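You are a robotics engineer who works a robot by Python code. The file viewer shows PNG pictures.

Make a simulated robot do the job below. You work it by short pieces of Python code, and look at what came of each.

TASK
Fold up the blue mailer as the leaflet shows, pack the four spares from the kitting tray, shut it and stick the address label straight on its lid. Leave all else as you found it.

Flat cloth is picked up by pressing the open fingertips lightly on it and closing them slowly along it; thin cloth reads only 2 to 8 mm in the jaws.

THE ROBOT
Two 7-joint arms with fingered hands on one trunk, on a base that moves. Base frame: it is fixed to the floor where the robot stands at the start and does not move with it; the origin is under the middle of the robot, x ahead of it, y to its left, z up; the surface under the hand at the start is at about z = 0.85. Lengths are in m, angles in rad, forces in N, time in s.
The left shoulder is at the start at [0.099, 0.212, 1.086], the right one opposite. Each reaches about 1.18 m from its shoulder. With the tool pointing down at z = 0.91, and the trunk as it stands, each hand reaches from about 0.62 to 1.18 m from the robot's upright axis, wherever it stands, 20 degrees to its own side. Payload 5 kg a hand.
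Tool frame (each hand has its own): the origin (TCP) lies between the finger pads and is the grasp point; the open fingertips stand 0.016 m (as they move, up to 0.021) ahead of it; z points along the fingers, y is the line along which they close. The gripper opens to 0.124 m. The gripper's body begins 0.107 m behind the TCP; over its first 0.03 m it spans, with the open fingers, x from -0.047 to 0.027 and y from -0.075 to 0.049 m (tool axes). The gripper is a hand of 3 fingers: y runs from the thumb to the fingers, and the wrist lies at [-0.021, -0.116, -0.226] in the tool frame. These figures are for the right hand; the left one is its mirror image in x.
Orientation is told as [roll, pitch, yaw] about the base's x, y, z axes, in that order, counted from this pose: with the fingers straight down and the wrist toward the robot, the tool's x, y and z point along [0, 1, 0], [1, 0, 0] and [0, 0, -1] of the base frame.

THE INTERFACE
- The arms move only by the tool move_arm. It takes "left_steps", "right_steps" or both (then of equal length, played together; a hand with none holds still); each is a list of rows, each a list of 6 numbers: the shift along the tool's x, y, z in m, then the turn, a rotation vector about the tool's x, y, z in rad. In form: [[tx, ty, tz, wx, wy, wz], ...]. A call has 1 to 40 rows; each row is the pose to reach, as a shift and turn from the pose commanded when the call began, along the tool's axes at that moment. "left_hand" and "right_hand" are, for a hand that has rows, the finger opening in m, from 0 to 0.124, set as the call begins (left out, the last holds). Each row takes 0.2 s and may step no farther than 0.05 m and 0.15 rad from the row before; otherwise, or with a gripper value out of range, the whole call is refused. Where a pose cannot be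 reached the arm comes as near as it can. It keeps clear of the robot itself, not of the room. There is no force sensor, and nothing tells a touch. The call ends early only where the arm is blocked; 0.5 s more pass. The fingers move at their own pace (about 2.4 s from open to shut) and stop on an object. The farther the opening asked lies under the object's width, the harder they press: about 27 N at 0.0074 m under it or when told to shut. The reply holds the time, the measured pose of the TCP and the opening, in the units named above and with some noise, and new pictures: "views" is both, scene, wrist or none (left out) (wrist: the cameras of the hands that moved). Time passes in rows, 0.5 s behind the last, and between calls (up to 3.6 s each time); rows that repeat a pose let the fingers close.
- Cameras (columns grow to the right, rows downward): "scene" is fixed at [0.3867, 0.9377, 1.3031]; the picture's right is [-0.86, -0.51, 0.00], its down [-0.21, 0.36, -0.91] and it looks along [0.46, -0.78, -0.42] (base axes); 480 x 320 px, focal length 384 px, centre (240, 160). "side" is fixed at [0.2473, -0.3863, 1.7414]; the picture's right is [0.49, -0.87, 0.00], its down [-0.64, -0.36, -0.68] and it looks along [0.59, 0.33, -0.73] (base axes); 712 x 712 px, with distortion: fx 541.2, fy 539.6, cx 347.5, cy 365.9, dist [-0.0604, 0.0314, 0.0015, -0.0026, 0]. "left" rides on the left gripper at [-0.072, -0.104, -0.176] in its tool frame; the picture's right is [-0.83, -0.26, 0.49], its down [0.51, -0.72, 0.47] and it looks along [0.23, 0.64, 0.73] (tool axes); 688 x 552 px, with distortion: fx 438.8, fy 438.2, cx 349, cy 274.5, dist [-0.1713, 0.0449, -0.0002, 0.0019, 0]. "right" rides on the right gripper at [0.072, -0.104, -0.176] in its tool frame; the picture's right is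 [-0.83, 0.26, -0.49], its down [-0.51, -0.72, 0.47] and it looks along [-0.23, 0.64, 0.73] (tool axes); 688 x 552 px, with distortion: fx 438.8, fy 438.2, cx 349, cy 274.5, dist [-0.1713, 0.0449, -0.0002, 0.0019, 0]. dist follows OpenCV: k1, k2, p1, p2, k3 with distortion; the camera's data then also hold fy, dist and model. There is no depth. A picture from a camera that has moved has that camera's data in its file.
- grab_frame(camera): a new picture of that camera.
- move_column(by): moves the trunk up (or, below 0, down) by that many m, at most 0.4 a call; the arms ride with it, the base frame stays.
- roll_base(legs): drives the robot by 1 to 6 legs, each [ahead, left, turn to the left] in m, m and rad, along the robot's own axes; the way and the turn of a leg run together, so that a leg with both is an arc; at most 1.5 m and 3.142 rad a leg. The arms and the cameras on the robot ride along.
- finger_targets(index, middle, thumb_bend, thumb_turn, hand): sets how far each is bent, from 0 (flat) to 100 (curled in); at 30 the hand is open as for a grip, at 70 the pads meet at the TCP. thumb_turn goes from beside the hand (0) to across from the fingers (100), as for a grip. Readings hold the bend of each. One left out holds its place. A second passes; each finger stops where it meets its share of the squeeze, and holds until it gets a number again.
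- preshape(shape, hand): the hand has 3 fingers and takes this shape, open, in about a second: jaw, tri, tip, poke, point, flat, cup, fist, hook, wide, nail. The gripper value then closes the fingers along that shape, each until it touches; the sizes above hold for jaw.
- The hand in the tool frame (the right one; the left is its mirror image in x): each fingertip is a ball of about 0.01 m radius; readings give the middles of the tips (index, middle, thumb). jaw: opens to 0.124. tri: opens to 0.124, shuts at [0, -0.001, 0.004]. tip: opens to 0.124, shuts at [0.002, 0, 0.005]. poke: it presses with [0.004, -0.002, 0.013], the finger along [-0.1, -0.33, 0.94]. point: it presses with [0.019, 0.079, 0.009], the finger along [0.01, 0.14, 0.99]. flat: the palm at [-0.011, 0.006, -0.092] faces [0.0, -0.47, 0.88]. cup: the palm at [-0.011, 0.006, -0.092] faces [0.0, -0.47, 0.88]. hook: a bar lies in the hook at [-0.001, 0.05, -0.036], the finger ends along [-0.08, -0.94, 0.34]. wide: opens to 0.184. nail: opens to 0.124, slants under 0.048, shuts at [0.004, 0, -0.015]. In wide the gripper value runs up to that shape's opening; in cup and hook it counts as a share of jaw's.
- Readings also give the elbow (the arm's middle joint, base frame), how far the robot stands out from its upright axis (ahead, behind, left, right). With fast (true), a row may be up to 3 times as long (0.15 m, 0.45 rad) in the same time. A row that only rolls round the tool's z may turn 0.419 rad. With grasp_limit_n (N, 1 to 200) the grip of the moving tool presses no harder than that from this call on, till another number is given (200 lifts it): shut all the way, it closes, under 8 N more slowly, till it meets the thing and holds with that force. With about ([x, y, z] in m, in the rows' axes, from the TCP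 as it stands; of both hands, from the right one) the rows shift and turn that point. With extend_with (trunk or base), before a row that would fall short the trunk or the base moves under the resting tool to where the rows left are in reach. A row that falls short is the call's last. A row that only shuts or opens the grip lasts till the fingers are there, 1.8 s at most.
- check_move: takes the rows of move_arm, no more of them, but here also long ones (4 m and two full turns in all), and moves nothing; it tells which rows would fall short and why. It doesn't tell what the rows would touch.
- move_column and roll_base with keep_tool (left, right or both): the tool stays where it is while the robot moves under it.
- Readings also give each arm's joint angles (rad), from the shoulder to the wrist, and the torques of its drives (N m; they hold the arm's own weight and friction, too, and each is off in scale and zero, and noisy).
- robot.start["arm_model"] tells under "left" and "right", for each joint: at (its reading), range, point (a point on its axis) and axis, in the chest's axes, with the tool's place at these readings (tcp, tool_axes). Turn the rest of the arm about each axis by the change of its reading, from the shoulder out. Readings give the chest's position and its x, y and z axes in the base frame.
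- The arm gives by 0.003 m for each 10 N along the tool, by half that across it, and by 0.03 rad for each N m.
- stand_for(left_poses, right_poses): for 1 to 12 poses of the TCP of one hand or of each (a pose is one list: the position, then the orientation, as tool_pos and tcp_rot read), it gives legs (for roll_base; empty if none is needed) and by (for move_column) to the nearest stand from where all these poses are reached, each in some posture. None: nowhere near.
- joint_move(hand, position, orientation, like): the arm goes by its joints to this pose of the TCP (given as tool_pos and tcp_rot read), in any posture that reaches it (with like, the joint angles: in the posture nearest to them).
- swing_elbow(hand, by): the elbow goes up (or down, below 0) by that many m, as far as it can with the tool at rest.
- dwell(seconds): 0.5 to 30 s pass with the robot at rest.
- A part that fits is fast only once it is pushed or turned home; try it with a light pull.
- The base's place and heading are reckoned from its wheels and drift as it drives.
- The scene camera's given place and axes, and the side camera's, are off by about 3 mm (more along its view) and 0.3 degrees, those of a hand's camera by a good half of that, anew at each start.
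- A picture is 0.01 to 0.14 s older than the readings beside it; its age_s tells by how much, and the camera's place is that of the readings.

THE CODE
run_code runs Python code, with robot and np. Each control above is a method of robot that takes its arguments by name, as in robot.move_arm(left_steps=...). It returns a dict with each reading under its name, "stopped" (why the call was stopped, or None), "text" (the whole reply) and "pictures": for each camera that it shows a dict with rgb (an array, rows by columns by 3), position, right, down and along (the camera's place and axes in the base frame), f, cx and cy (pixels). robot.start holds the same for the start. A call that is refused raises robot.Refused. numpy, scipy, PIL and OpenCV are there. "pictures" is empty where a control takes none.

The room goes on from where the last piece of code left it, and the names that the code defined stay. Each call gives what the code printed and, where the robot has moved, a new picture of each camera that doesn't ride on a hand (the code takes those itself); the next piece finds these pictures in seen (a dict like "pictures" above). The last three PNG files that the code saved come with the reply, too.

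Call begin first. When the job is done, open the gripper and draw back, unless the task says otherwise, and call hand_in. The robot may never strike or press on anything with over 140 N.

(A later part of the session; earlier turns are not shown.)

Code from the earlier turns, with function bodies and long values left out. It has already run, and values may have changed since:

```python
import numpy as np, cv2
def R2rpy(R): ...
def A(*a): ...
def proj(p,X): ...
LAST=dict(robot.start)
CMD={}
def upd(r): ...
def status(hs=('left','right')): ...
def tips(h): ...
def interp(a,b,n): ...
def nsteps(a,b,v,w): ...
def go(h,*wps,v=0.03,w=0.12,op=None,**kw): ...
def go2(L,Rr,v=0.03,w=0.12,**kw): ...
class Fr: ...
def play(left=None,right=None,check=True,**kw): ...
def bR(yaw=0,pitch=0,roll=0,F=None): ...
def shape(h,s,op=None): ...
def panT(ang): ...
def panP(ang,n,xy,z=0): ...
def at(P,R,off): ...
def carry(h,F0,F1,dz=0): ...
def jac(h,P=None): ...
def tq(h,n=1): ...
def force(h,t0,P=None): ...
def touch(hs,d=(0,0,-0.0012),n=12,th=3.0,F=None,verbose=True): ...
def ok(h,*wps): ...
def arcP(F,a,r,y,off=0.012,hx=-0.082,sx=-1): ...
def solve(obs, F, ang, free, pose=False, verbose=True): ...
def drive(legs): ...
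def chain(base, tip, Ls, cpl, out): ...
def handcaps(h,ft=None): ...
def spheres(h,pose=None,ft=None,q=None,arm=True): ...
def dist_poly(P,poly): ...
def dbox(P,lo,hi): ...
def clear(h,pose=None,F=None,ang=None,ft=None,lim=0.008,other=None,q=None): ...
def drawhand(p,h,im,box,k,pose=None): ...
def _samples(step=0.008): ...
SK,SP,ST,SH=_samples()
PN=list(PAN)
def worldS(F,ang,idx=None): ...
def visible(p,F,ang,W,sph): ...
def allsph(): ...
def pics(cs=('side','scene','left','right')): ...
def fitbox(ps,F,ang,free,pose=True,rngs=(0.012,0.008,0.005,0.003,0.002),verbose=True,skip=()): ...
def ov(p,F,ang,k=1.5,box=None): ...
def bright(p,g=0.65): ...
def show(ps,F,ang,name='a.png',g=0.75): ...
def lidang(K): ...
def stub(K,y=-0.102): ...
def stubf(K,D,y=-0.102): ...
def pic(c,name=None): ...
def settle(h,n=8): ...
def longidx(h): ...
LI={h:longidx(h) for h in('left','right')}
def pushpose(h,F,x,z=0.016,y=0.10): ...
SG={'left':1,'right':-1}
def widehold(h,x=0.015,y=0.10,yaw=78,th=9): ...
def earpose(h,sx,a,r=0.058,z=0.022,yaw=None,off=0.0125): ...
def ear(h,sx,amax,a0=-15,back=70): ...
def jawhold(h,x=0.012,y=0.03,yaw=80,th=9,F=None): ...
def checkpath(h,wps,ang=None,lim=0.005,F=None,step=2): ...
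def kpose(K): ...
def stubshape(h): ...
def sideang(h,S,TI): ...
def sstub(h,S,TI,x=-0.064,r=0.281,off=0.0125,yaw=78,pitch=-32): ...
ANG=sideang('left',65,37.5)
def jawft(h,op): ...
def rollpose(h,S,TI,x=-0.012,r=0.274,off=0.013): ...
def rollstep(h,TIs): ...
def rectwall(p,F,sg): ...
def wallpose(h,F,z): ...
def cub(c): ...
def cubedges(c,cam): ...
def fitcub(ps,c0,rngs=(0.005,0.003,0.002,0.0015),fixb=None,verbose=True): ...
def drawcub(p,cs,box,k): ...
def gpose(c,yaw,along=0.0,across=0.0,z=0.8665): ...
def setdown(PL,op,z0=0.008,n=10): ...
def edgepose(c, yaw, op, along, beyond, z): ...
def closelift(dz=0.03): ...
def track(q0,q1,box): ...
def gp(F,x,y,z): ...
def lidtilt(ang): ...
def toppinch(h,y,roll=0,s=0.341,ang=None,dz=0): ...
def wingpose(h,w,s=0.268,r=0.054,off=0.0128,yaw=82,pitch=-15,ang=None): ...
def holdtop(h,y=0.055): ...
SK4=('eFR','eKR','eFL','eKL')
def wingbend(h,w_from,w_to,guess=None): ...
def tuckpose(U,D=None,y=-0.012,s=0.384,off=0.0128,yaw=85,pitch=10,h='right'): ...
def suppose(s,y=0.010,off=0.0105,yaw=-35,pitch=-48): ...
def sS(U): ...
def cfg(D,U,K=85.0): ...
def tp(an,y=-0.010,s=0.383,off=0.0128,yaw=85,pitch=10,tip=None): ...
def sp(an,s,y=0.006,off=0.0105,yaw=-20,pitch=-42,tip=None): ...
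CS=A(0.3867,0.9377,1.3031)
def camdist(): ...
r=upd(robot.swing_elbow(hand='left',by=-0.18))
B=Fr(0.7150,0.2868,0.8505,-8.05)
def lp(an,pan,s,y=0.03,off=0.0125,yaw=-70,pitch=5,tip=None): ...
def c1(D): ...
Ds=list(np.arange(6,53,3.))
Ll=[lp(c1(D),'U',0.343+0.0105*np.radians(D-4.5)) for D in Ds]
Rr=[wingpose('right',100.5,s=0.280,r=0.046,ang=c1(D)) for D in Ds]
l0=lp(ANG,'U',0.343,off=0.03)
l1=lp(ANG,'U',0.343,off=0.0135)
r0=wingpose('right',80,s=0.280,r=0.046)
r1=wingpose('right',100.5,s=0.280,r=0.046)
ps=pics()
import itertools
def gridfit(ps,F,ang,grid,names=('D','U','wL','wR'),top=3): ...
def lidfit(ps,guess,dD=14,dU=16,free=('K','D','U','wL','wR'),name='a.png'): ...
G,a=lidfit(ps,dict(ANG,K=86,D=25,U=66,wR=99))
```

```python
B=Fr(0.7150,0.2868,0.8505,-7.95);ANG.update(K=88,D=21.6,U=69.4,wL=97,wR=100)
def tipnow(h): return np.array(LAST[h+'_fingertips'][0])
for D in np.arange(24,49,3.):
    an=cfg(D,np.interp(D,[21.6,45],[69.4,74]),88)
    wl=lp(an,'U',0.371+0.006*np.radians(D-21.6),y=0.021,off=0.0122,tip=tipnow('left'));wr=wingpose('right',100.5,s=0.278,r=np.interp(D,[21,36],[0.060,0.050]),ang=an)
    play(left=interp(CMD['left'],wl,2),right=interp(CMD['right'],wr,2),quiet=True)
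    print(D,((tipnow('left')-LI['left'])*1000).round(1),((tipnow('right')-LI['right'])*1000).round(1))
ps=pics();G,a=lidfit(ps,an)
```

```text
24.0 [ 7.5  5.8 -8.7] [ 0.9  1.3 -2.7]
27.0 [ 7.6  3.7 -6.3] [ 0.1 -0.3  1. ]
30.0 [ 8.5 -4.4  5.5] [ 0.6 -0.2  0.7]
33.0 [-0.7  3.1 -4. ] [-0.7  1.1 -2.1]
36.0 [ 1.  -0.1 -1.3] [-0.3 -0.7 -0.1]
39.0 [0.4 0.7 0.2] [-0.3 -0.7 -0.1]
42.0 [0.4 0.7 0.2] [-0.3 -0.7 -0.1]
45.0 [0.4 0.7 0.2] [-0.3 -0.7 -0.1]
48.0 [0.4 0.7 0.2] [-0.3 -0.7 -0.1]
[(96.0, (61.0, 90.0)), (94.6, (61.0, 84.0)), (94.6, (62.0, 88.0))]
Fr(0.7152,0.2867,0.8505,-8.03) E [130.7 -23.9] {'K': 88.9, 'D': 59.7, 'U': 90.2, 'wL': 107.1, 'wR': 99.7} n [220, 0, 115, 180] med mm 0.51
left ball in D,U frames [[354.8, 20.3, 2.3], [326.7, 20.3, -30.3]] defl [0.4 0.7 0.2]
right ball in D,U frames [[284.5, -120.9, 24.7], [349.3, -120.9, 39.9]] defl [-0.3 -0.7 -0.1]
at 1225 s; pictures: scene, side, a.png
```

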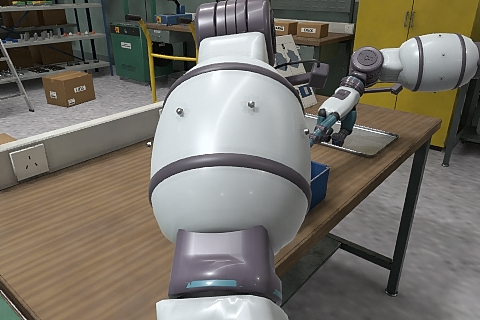

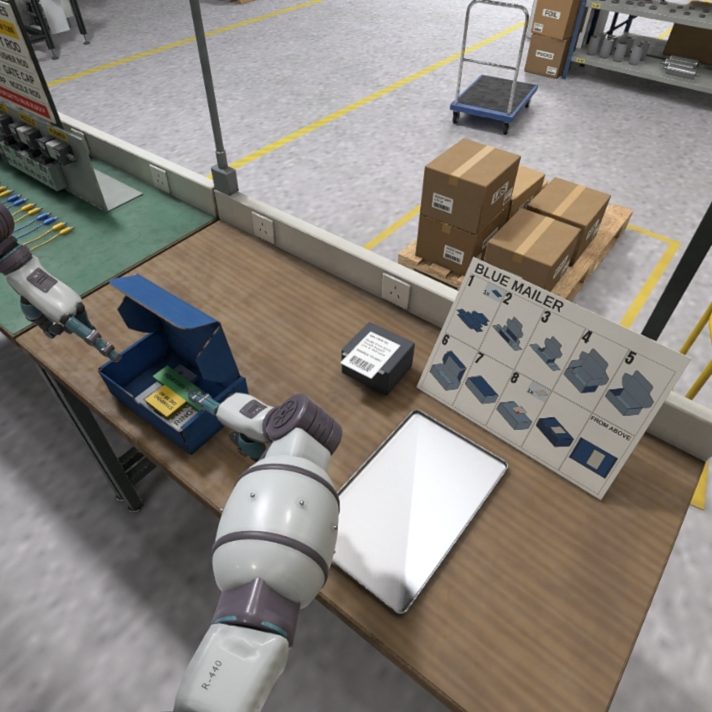

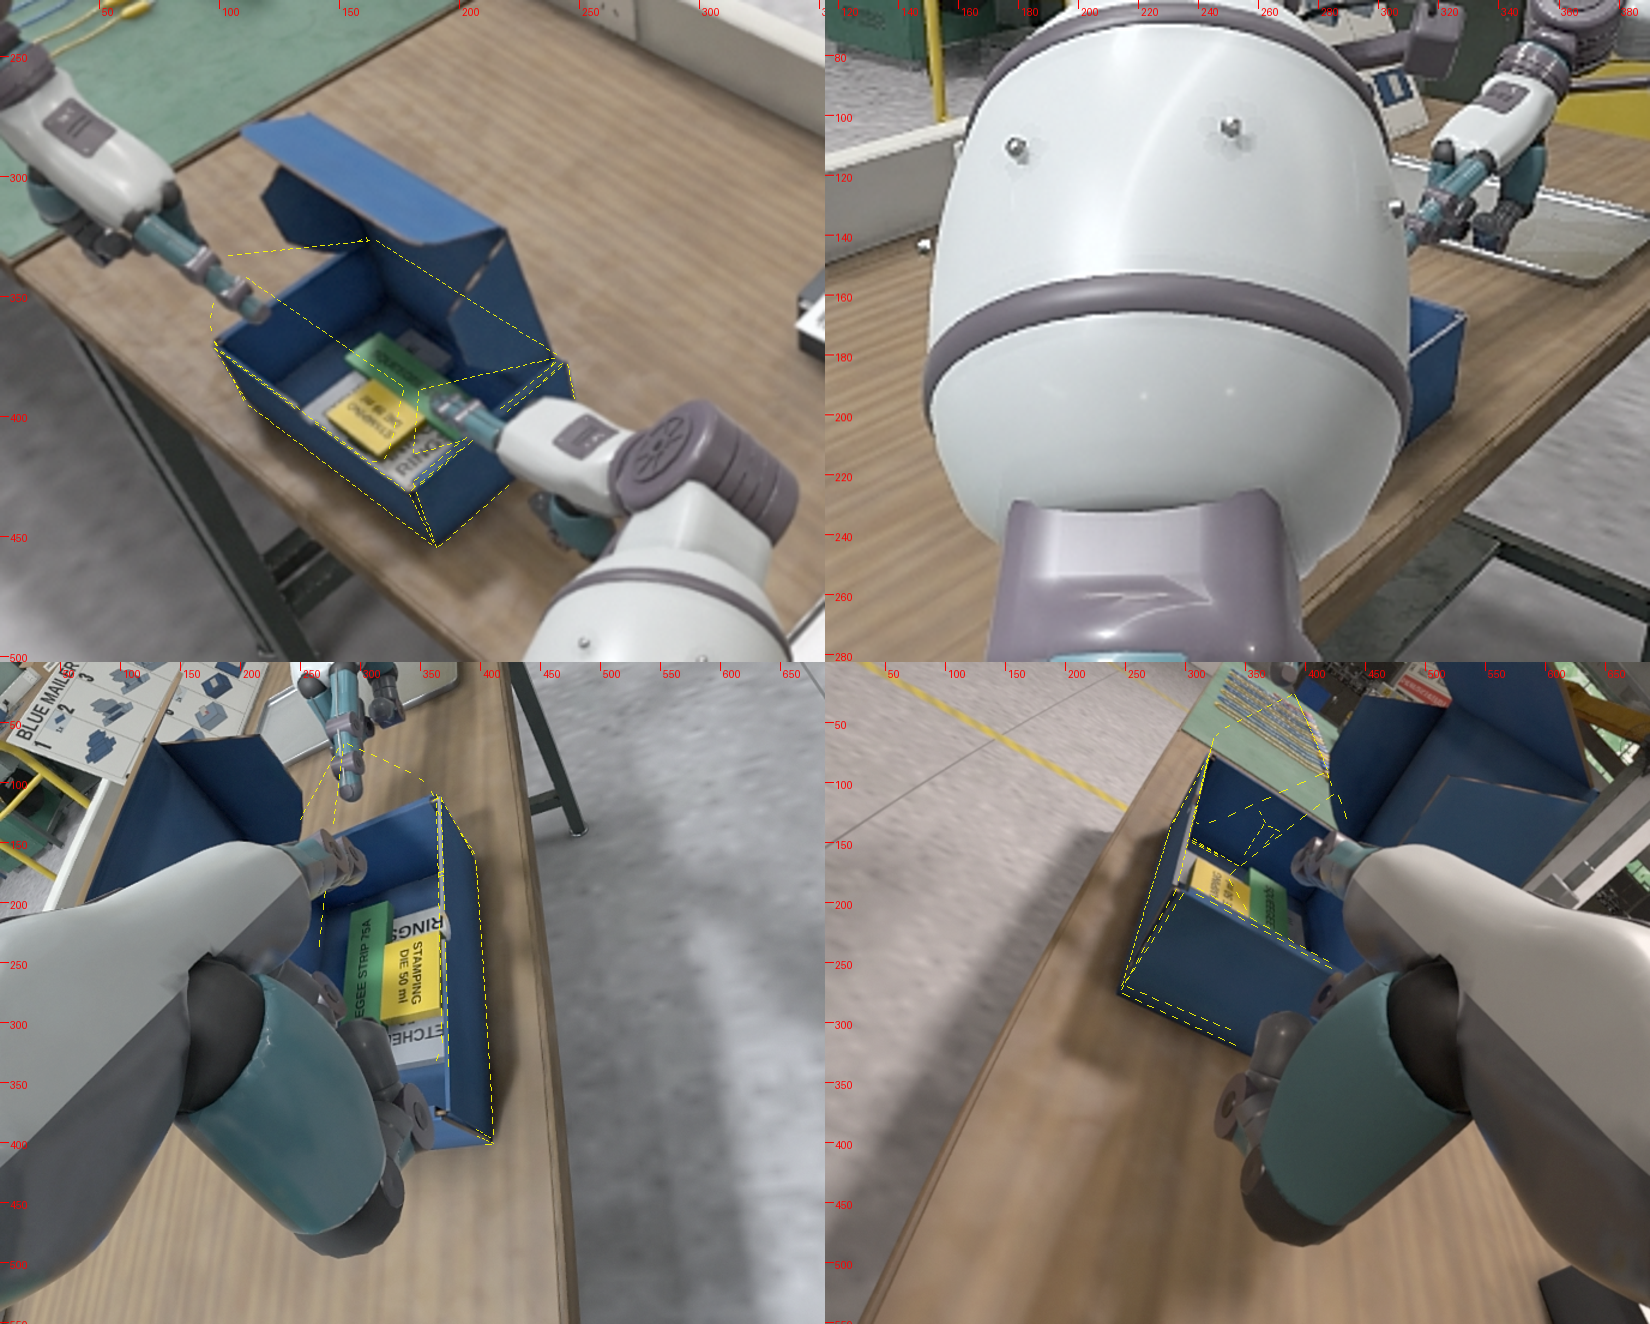

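```python
go2([CMD['left'][0]+B.R@A(-0.02,0.06,0.06)],[CMD['right'][0]+B.R@A(0,-0.05,0.03)],quiet=True)
shape('left','jaw',0.12);upd(robot.dwell(seconds=2.5));settle('left');print(LAST['left_fingertips'],LAST['left_opening'])
ps=pics();G,a=lidfit(ps,dict(ANG,K=87,D=12,U=66,wR=95),free=('F','K','D','U','wL','wR'));print(camdist())
```

```text
[[-0.0086, 0.0692, 0.0039], [0.0161, 0.0701, 0.0038], [-0.0001, -0.0708, 0.0023]] 0.1133
[(141.9, (12.0, 62.0)), (141.1, (13.0, 58.0)), (140.8, (13.0, 56.0))]
Fr(0.7151,0.2865,0.8505,-8.04) E [130.6 -24.2] {'F': 86.6, 'K': 90.3, 'D': 7.1, 'U': 63.0, 'wL': 96.4, 'wR': 92.9} n [352, 0, 229, 277] med mm 0.44
left ball in D,U frames [[314.7, 133.8, 175.8], [476.6, 133.8, 88.7]] defl [  7.7 -49.4  33.6]
right ball in D,U frames [[248.6, -171.2, 105.3], [383.7, -171.2, 115.5]] defl [-0.3 -0.7 -0.1]
0.179
at 1232 s; pictures: scene, side, a.png
```

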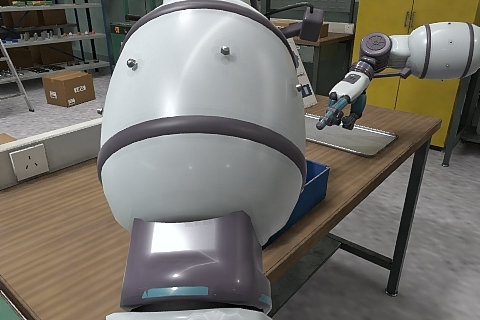

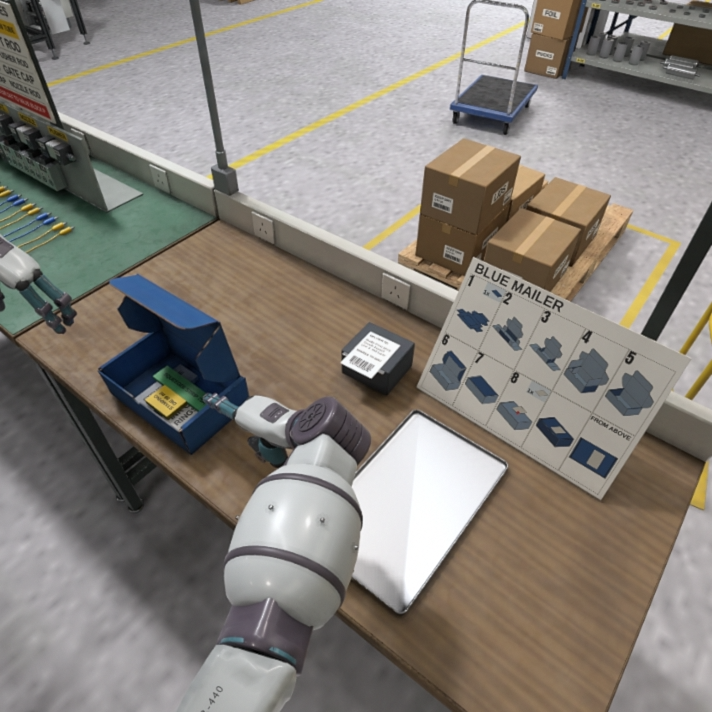

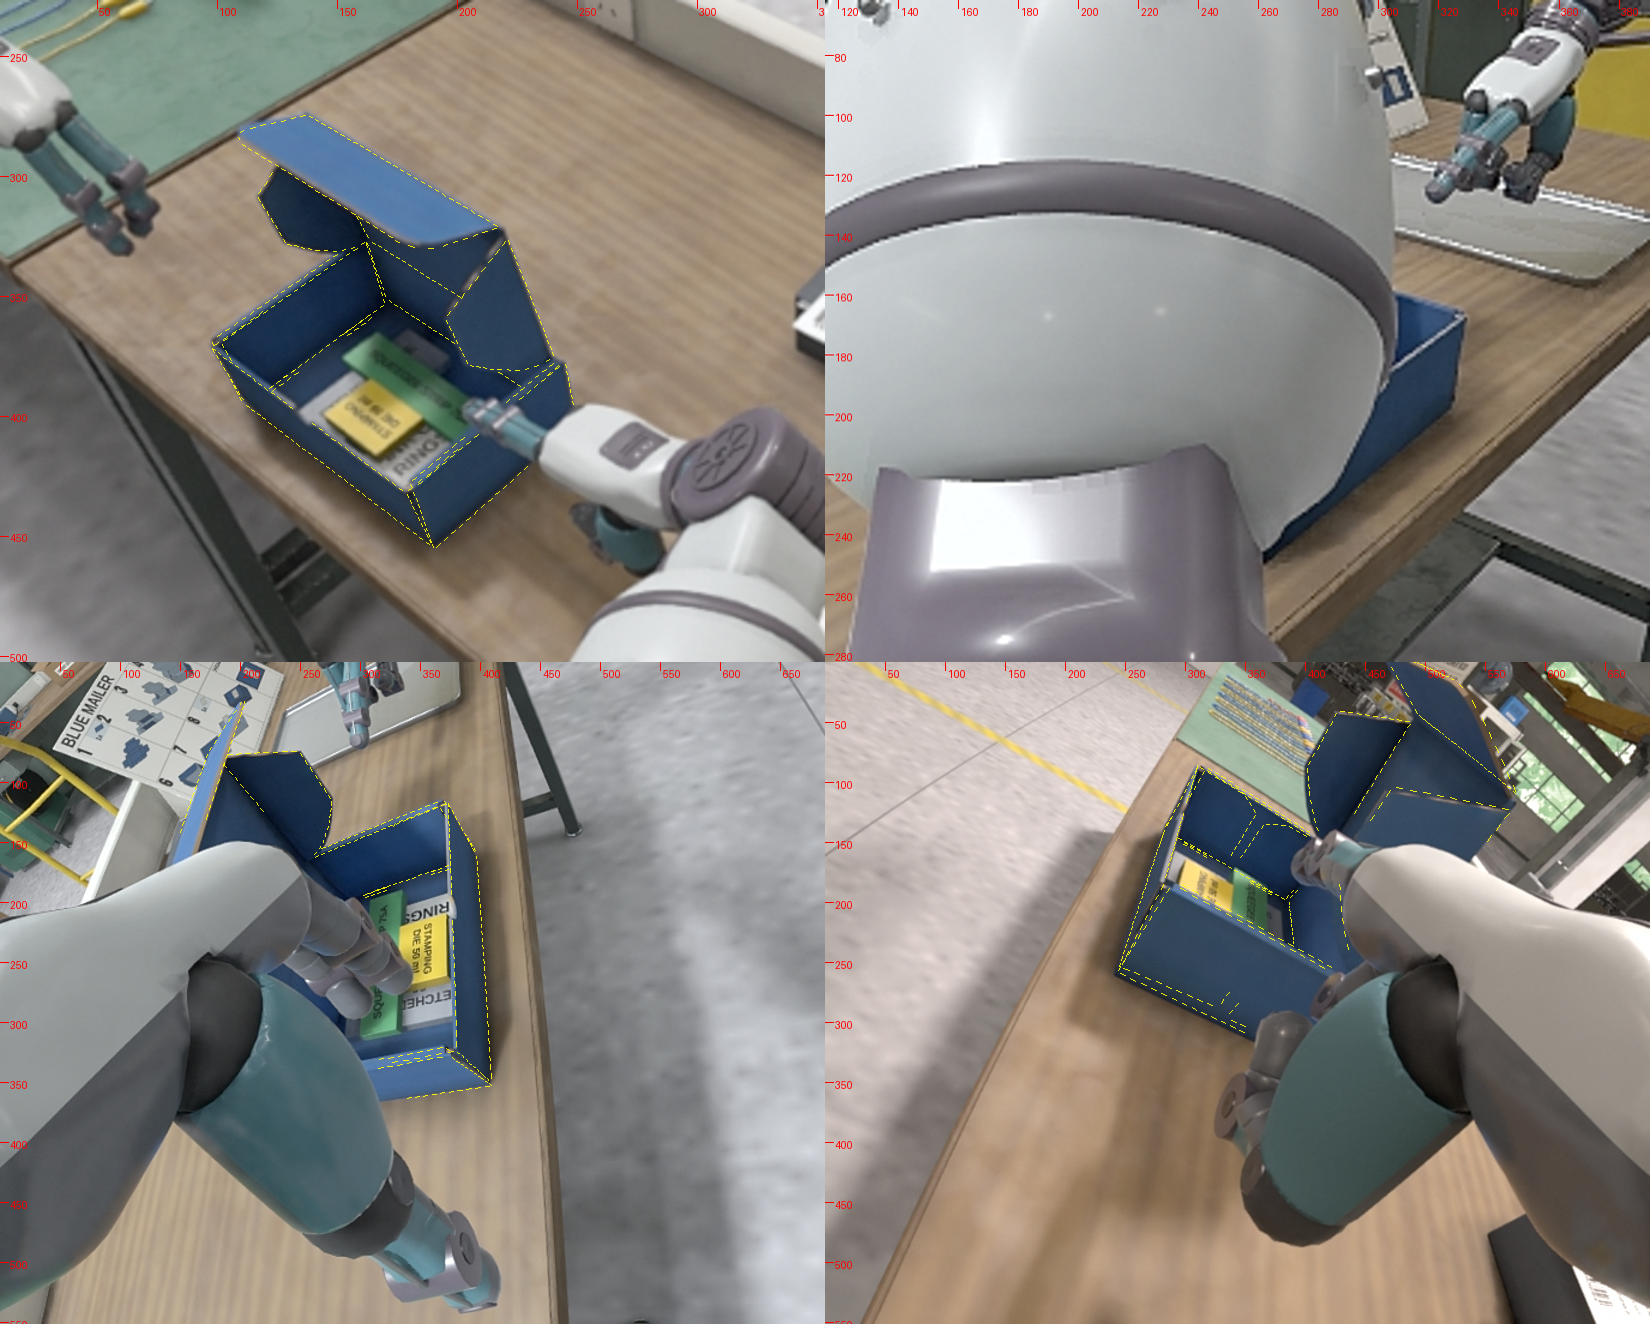

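```python
B=Fr(0.7151,0.2866,0.8505,-8.0);ANG.update(F=86.6,K=88,D=9.6,U=63,wL=96.5,wR=93)
def jf(op): y=op/2+0.0098;return np.array([[-0.0085,y,0.0045],[0.016,y,0.0045],[0,-y-0.0005,0.003]])
def jawlid(an,s,op=0.12,pitch=0,off=0.0128,y=0.004):
    return at(B.w(panP(an,'D',(s,y),-off)),bR(0,pitch,F=B),jf(op)[:2].mean(0))
def corner(an,a_=0.048,b_=0.062,off=0.0125):
    Pf=panP(an,'D',(0.3245-b_,0.004),-off);Pt=panP(an,'U',(0.3245+a_,0.004),-off);d=Pf-Pt
    op=np.hypot(d[0],d[2])-0.0201;pitch=-np.degrees(np.arctan2(d[2],d[0]))-np.degrees(0.0015/(op+0.02))
    return at(B.w(Pf),bR(0,pitch,F=B),jf(op)[:2].mean(0)),op,pitch
def sD(D): return np.interp(D,[12,52],[0.302,0.2625])
for D in (9.6,20,30,40,52):
    an=cfg(D,63,88);wl=jawlid(an,sD(D),pitch=np.interp(D,[10,52],[8,0]));wr=wingpose('right',100,s=0.278,r=0.044,ang=an)
    print(D,(B.l(wl[0])*1000).round(0),ok('left',wl)[:60],clear('left',wl,B,an,ft=jf(0.12),other=spheres('right',wr),lim=0.012))
for D,U in ((52,63),(52,80),(55,95),(60,105),(66,105),(69,105)):
    an=cfg(D,U,88);wl,op,pt=corner(an);tip=panP(an,'U',(0.399,0),-0.0025)
    print(D,U,'op',round(op,4),'pitch',round(pt,1),'tuck tip',(tip*1000).round(1)[[0,2]],ok('left',wl)[:60],clear('left',wl,B,an,ft=jf(op),lim=0.008))
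print('front wall top inner',(panP(ANG,'F',(-0.1625,0.05),0)*1000).round(1))
```

```text
9.6 [ 11.   0. 237.] OK D:i2 0,i3 1,m3 1 | U:i2 1,i3 2
20 [-12.   0. 223.] OK D:i2 3,i3 1,m3 1 | U:i2 5,i3 8
30 [-30.   0. 206.] OK D:i2 6,i3 1,m3 1
40 [-43.   0. 186.] OK D:i2 9,i3 1,m3 1
52 [-53.   0. 161.] OK D:i3 1,m3 1 | U:t3 4
52 63 op 0.087 pitch 11.6 tuck tip [-108.4  160. ] OK D:i3 0,m3 0 | U:t3 0
52 80 op 0.0806 pitch 4.3 tuck tip [-97.6 140.8] OK D:i3 1,m3 0 | U:t3 0
55 95 op 0.0732 pitch -5.1 tuck tip [-85.8 118.3] OK D:i3 0,m3 0 | U:t3 0
60 105 op 0.0674 pitch -14.2 tuck tip [-76.3  98. ] OK D:i3 0,m3 0 | U:t3 0
66 105 op 0.0674 pitch -20.2 tuck tip [-77.   81.1] OK D:i3 0,m3 0 | U:t3 0
69 105 op 0.0674 pitch -23.2 tuck tip [-76.7  72.6] OK D:i3 0,m3 1 | U:t3 0
front wall top inner [-86.8  50.   82.4]
at 1235 s; pictures: scene, side
```

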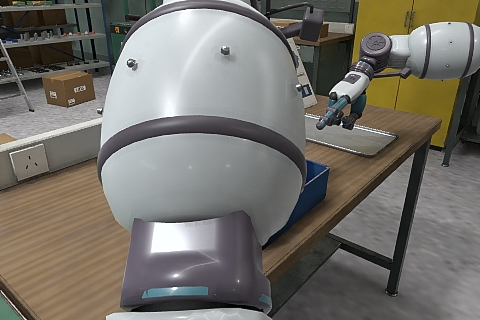

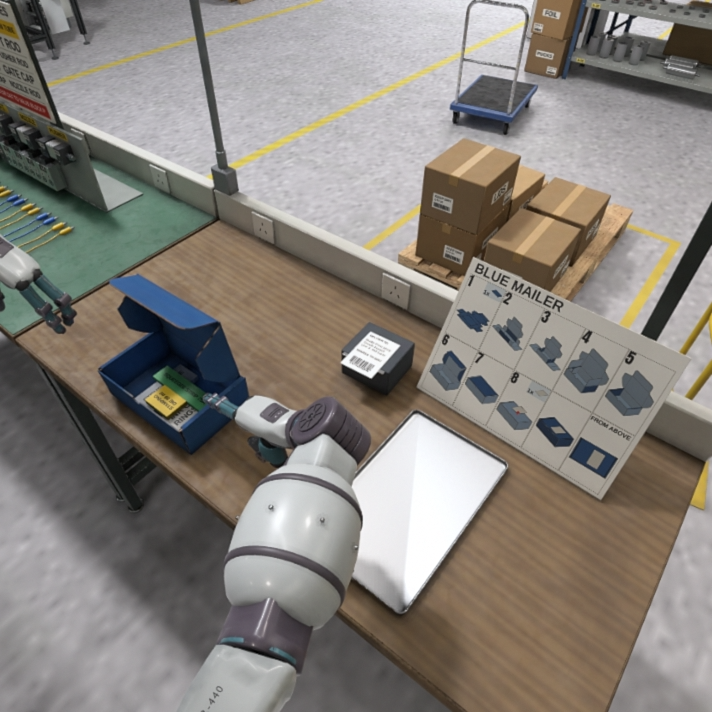

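```python
l0=jawlid(ANG,0.302,pitch=12,off=0.022);l1=jawlid(ANG,0.302,pitch=12)
wps=[(B.w(-0.06,0.12,0.31),bR(-40,5,F=B)),(l0[0]+A(0,0,0.075),l0[1]),l0]
assert checkpath('left',wps,lim=0.004);go('left',*wps,v=0.025,quiet=True);print(camdist())
r0=wingpose('right',78,s=0.276,r=0.042);r1=wingpose('right',100,s=0.276,r=0.042)
checkpath('right',[r0]);go('right',r0,v=0.02,quiet=True);go2([l1],[r1],v=0.005,quiet=True)
Ds=np.arange(12,33,2.5)
play(left=[jawlid(cfg(D,63,88),sD(D),pitch=12) for D in Ds],right=[wingpose('right',100,s=0.276,r=0.042,ang=cfg(D,63,88)) for D in Ds],quiet=True)
ps=pics();G,a=lidfit(ps,dict(ANG,D=30,wR=99));print(camdist(),LAST['left_fingertips'])
```

```text
0.231
[(98.3, (33.0, 63.0)), (98.2, (33.0, 61.0)), (97.2, (33.0, 59.0))]
Fr(0.7154,0.2871,0.8505,-8.08) E [130.8 -23.5] {'K': 90.8, 'D': 28.9, 'U': 65.0, 'wL': 93.5, 'wR': 97.1} n [278, 0, 116, 254] med mm 0.45
left ball in D,U frames [[284.4, -7.1, -7.2], [301.0, -7.1, 33.3]] defl [  8.9 -58.5  36.9]
right ball in D,U frames [[262.6, -127.5, 43.4], [337.6, -127.5, 74.4]] defl [-2.3 -6.5  6.8]
0.217 [[-0.0074, 0.0601, 0.0072], [0.0165, 0.0689, 0.0052], [-0.0011, -0.0716, 0.0026]]
at 1246 s; pictures: scene, side, a.png
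```

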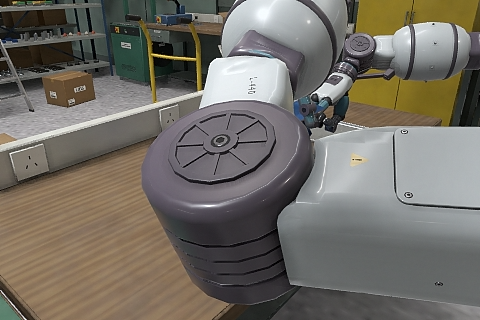

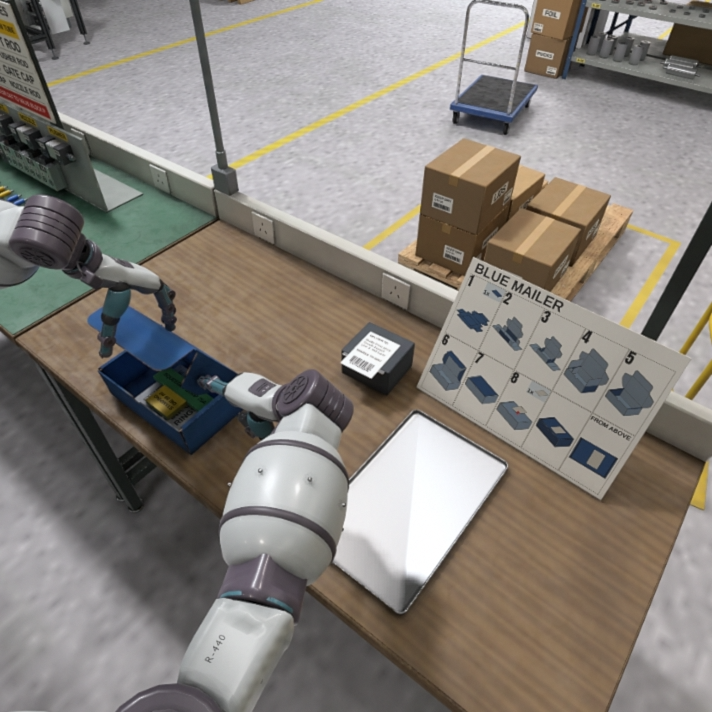

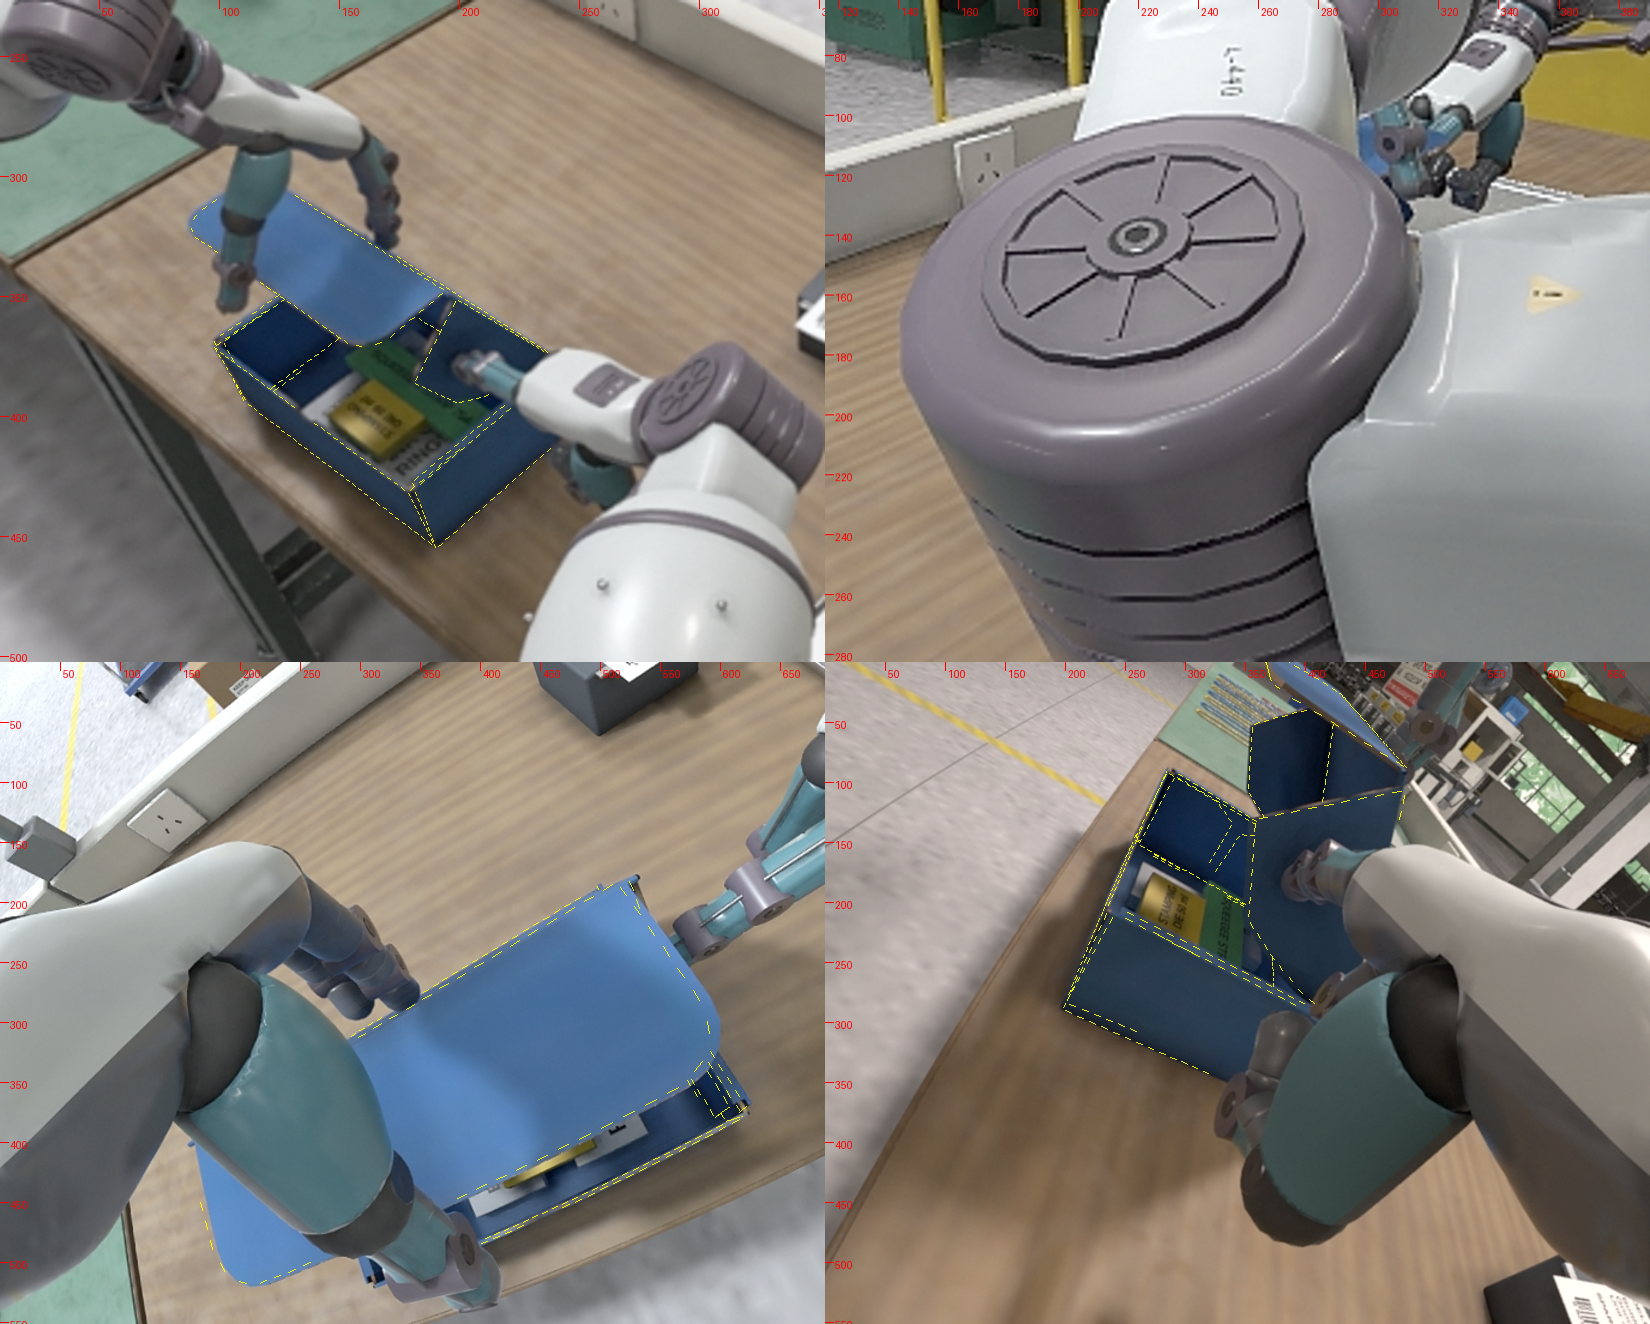

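```python
Ds=np.arange(34.5,53,2.5)
play(left=[jawlid(cfg(D,63,88),np.interp(D,[32,52],[0.282,0.2765]),pitch=np.interp(D,[32,52],[12,6]),off=0.0125) for D in Ds],right=[wingpose('right',100,s=0.276,r=0.042,ang=cfg(D,63,88)) for D in Ds],quiet=True)
print(LAST['left_fingertips'])
go('right',CMD['right'][0]+B.R@A(0,-0.03,0.005),v=0.01,quiet=True)
ps=pics();G,a=lidfit(ps,dict(ANG,D=50,wR=93));print(camdist(),LAST['left_fingertips'])
```

```text
[[-0.0076, 0.0612, 0.0061], [0.0165, 0.0689, 0.0052], [-0.0001, -0.071, 0.002]]
[(107.3, (53.0, 57.0)), (106.1, (53.0, 59.0)), (105.6, (53.0, 55.0))]
Fr(0.7154,0.2867,0.8505,-8.02) E [130.9 -23.9] {'K': 90.1, 'D': 50.5, 'U': 60.3, 'wL': 94.4, 'wR': 91.4} n [225, 0, 84, 196] med mm 0.36
left ball in D,U frames [[281.7, -7.7, -7.5], [296.7, -7.7, 33.5]] defl [  8.3 -58.4  36.1]
right ball in D,U frames [[275.4, -154.6, 38.5], [333.6, -154.6, 61.7]] defl [-0.1 -1.6  0.9]
0.208 [[-0.008, 0.0602, 0.0064], [0.0165, 0.0689, 0.0052], [-0.0001, -0.071, 0.002]]
at 1252 s; pictures: scene, side, a.png
```

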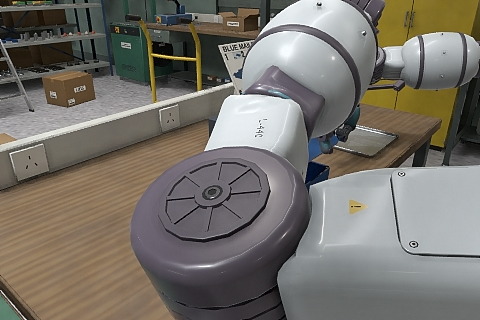

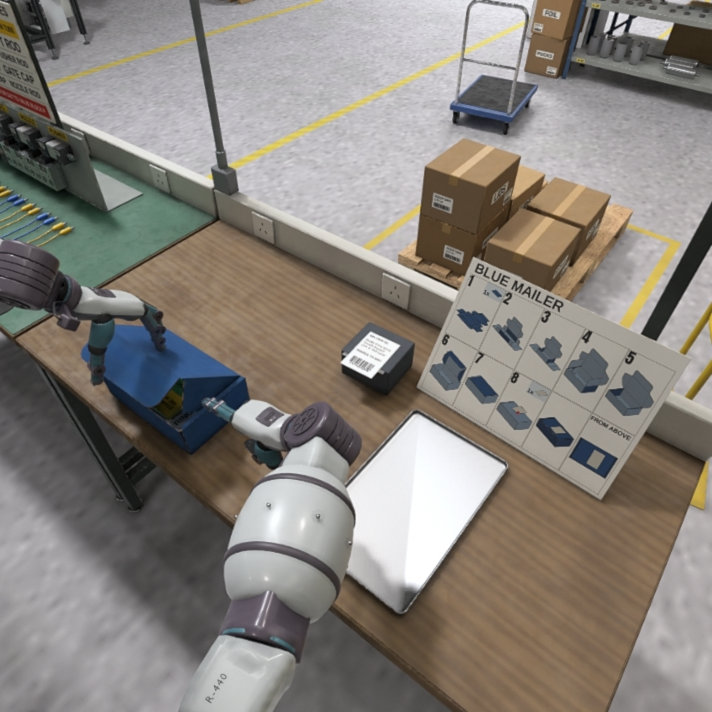

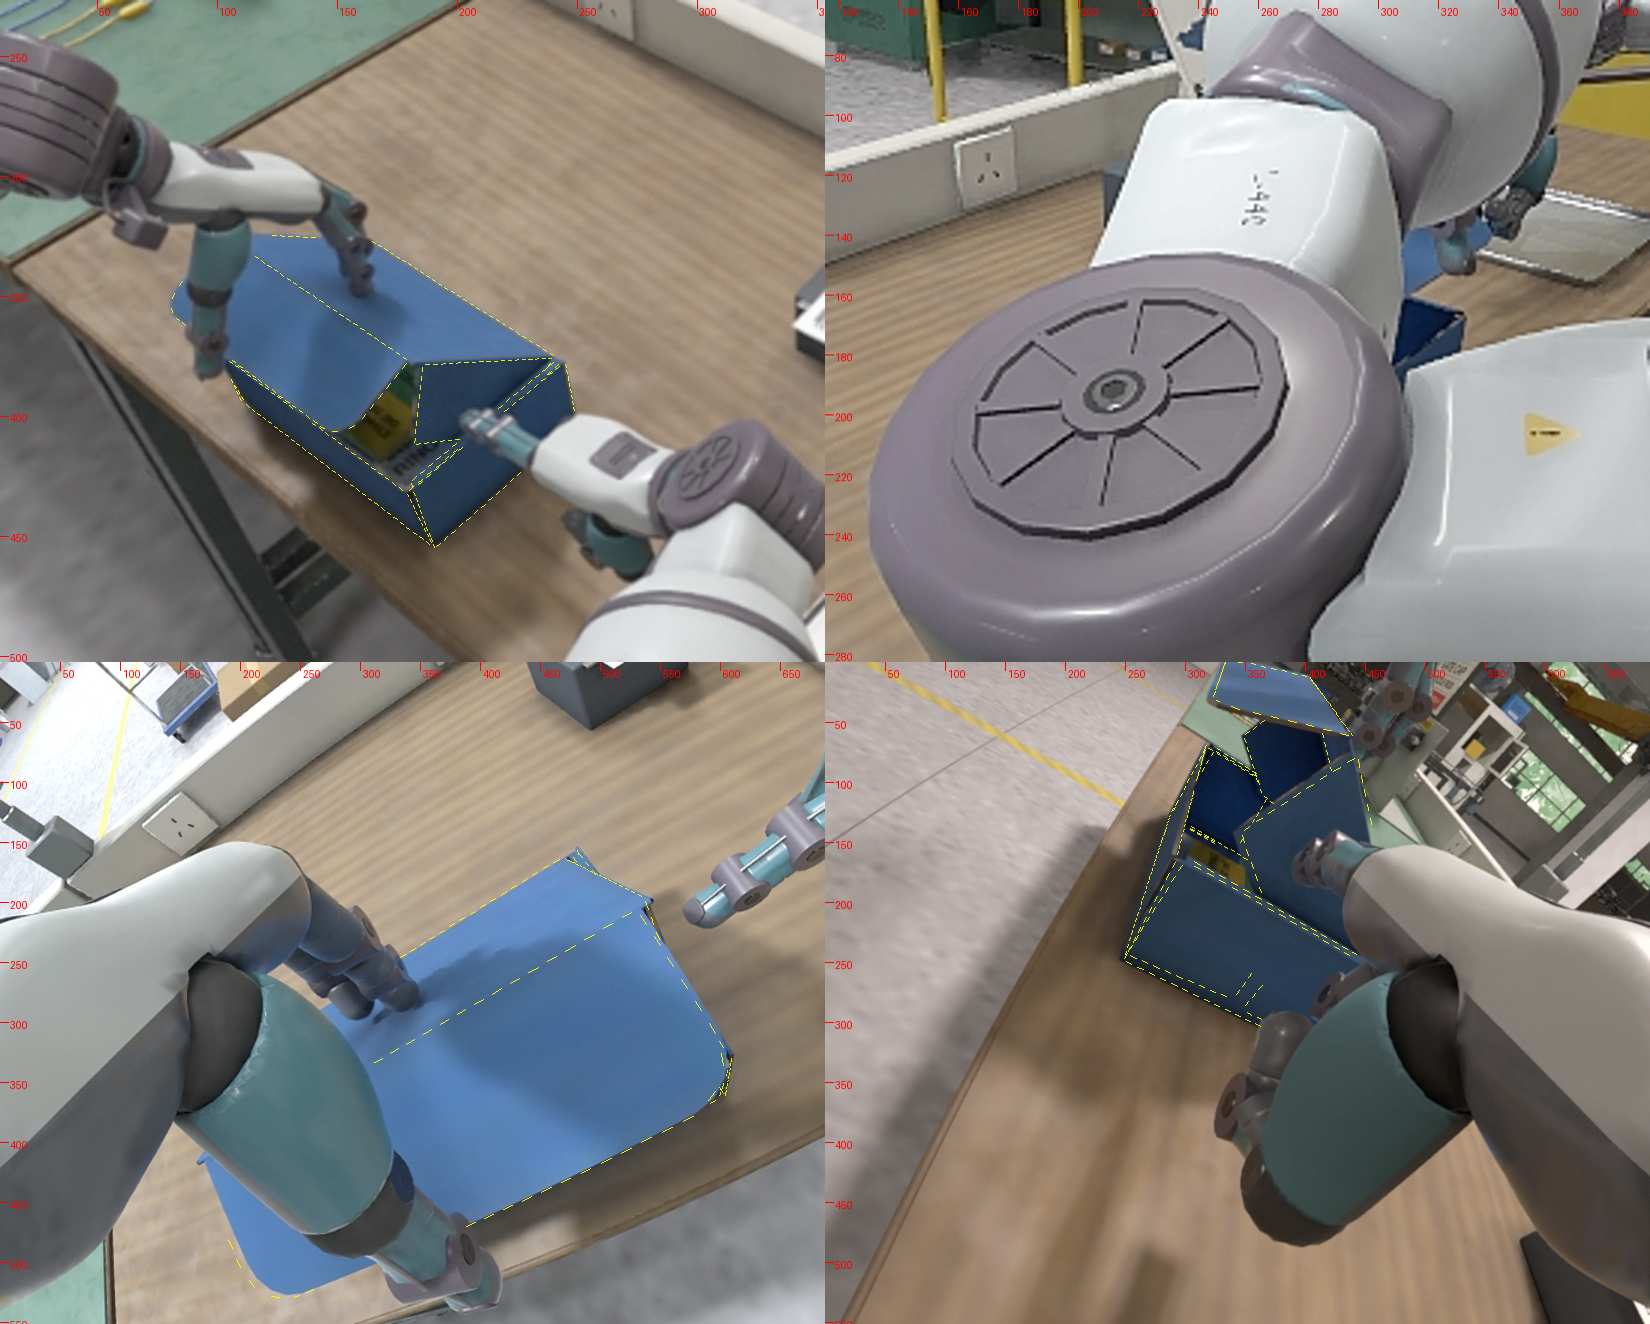

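```python
B=Fr(0.7153,0.2867,0.8505,-8.02);ANG.update(K=90,D=50.5,U=61,wL=95,wR=91.5)
go('right',(B.w(-0.02,-0.27,0.19),bR(75,-12,F=B)),quiet=True)
OPC=[0.12]
def cornerstep(D,U,a_=0.047,b_=0.045,off=0.0108,gap=0.0,K=90,n=3,frac=1.0):
    an=cfg(D,U,K);Pf=panP(an,'D',(0.3245-b_,0.004),-off);Pt=panP(an,'U',(0.3245+a_,0.004),-off-gap);d=Pf-Pt
    f=np.array(LAST['left_fingertips']);fm=f[:2].mean(0);ch=(fm-f[2])[1:];Lc=np.linalg.norm(ch);dl=(np.hypot(d[0],d[2])-Lc)*frac
    op=None
    if abs(dl)>=0.0032: OPC[0]+=dl;op=OPC[0];fm=fm+A(0,dl/2,0);ch=ch+A(dl,0)
    pitch=-np.degrees(np.arctan2(d[2],d[0]))-np.degrees(np.arctan2(ch[1],ch[0]))
    cur=np.degrees(R2rpy(B.R.T@CMD['left'][1])[1]);pitch=cur+(pitch-cur)*frac
    w=at(B.w(Pf),bR(0,pitch,F=B),fm);play(left=interp(CMD['left'],w,max(n,nsteps(CMD['left'],w,0.006,0.04))),lo=op,quiet=True)
    T_=B.l(tips('left'));print(D,U,'op',round(OPC[0],4),LAST['left_opening'],'pitch',round(pitch,1),'finger err',((T_[:2].mean(0)-Pf)*1000).round(1)[[0,2]],'thumb err',((T_[2]-Pt)*1000).round(1)[[0,2]],(np.array(LAST['left_fingertips'])[:,1]*1000).round(0))
for fr in (0.28,0.38,0.55,1.0): cornerstep(50.5,61,gap=0.002,frac=fr)
for D,U in ((51,70),(51.5,78),(52,86)): cornerstep(D,U)
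ps=pics();G,a=lidfit(ps,dict(ANG,D=52,U=84),dD=8)
```

```text
50.5 61 op 0.1078 0.1073 pitch 6.4 finger err [ 6.  -0.1] thumb err [-31.4   1.5] [ 64.  64. -64.]
50.5 61 op 0.0937 0.0943 pitch 7.2 finger err [-1.5  0.5] thumb err [-21.8   0.1] [ 56.  59. -54.]
50.5 61 op 0.0827 0.082 pitch 8.1 finger err [-0.6  0.9] thumb err [-8.9  1. ] [ 51.  53. -48.]
50.5 61 op 0.0744 0.0731 pitch 8.6 finger err [ 0.1 -0.8] thumb err [ 0.5 -1. ] [ 46.  48. -44.]
51 70 op 0.0744 0.0724 pitch 2.5 finger err [-0.9 -0.7] thumb err [-5.9 -1.2] [ 46.  46. -47.]
51.5 78 op 0.0668 0.0532 pitch -1.9 finger err [-6.5  1. ] thumb err [6.2 1.2] [ 35.  37. -36.]
52 86 op 0.0764 0.0701 pitch -6.3 finger err [4.2 0.4] thumb err [-7.9  0.7] [ 45.  46. -48.]
[(122.6, (58.0, 68.0)), (118.7, (57.0, 68.0)), (116.9, (58.0, 70.0))]
Fr(0.7154,0.2859,0.8505,-8.18) E [131.1 -24.6] {'K': 91.4, 'D': 55.5, 'U': 68.6, 'wL': 93.5, 'wR': 90.4} n [199, 1, 93, 223] med mm 0.42
left ball in D,U frames [[273.6, -6.7, -23.9], [283.7, -6.7, 38.6]] defl [  6.6 -73.4  34.9]
right ball in D,U frames [[325.5, -159.2, -86.4], [244.5, -159.2, -32.4]] defl [-0.1 -1.6  0.9]
at 1261 s; pictures: scene, side, a.png
```

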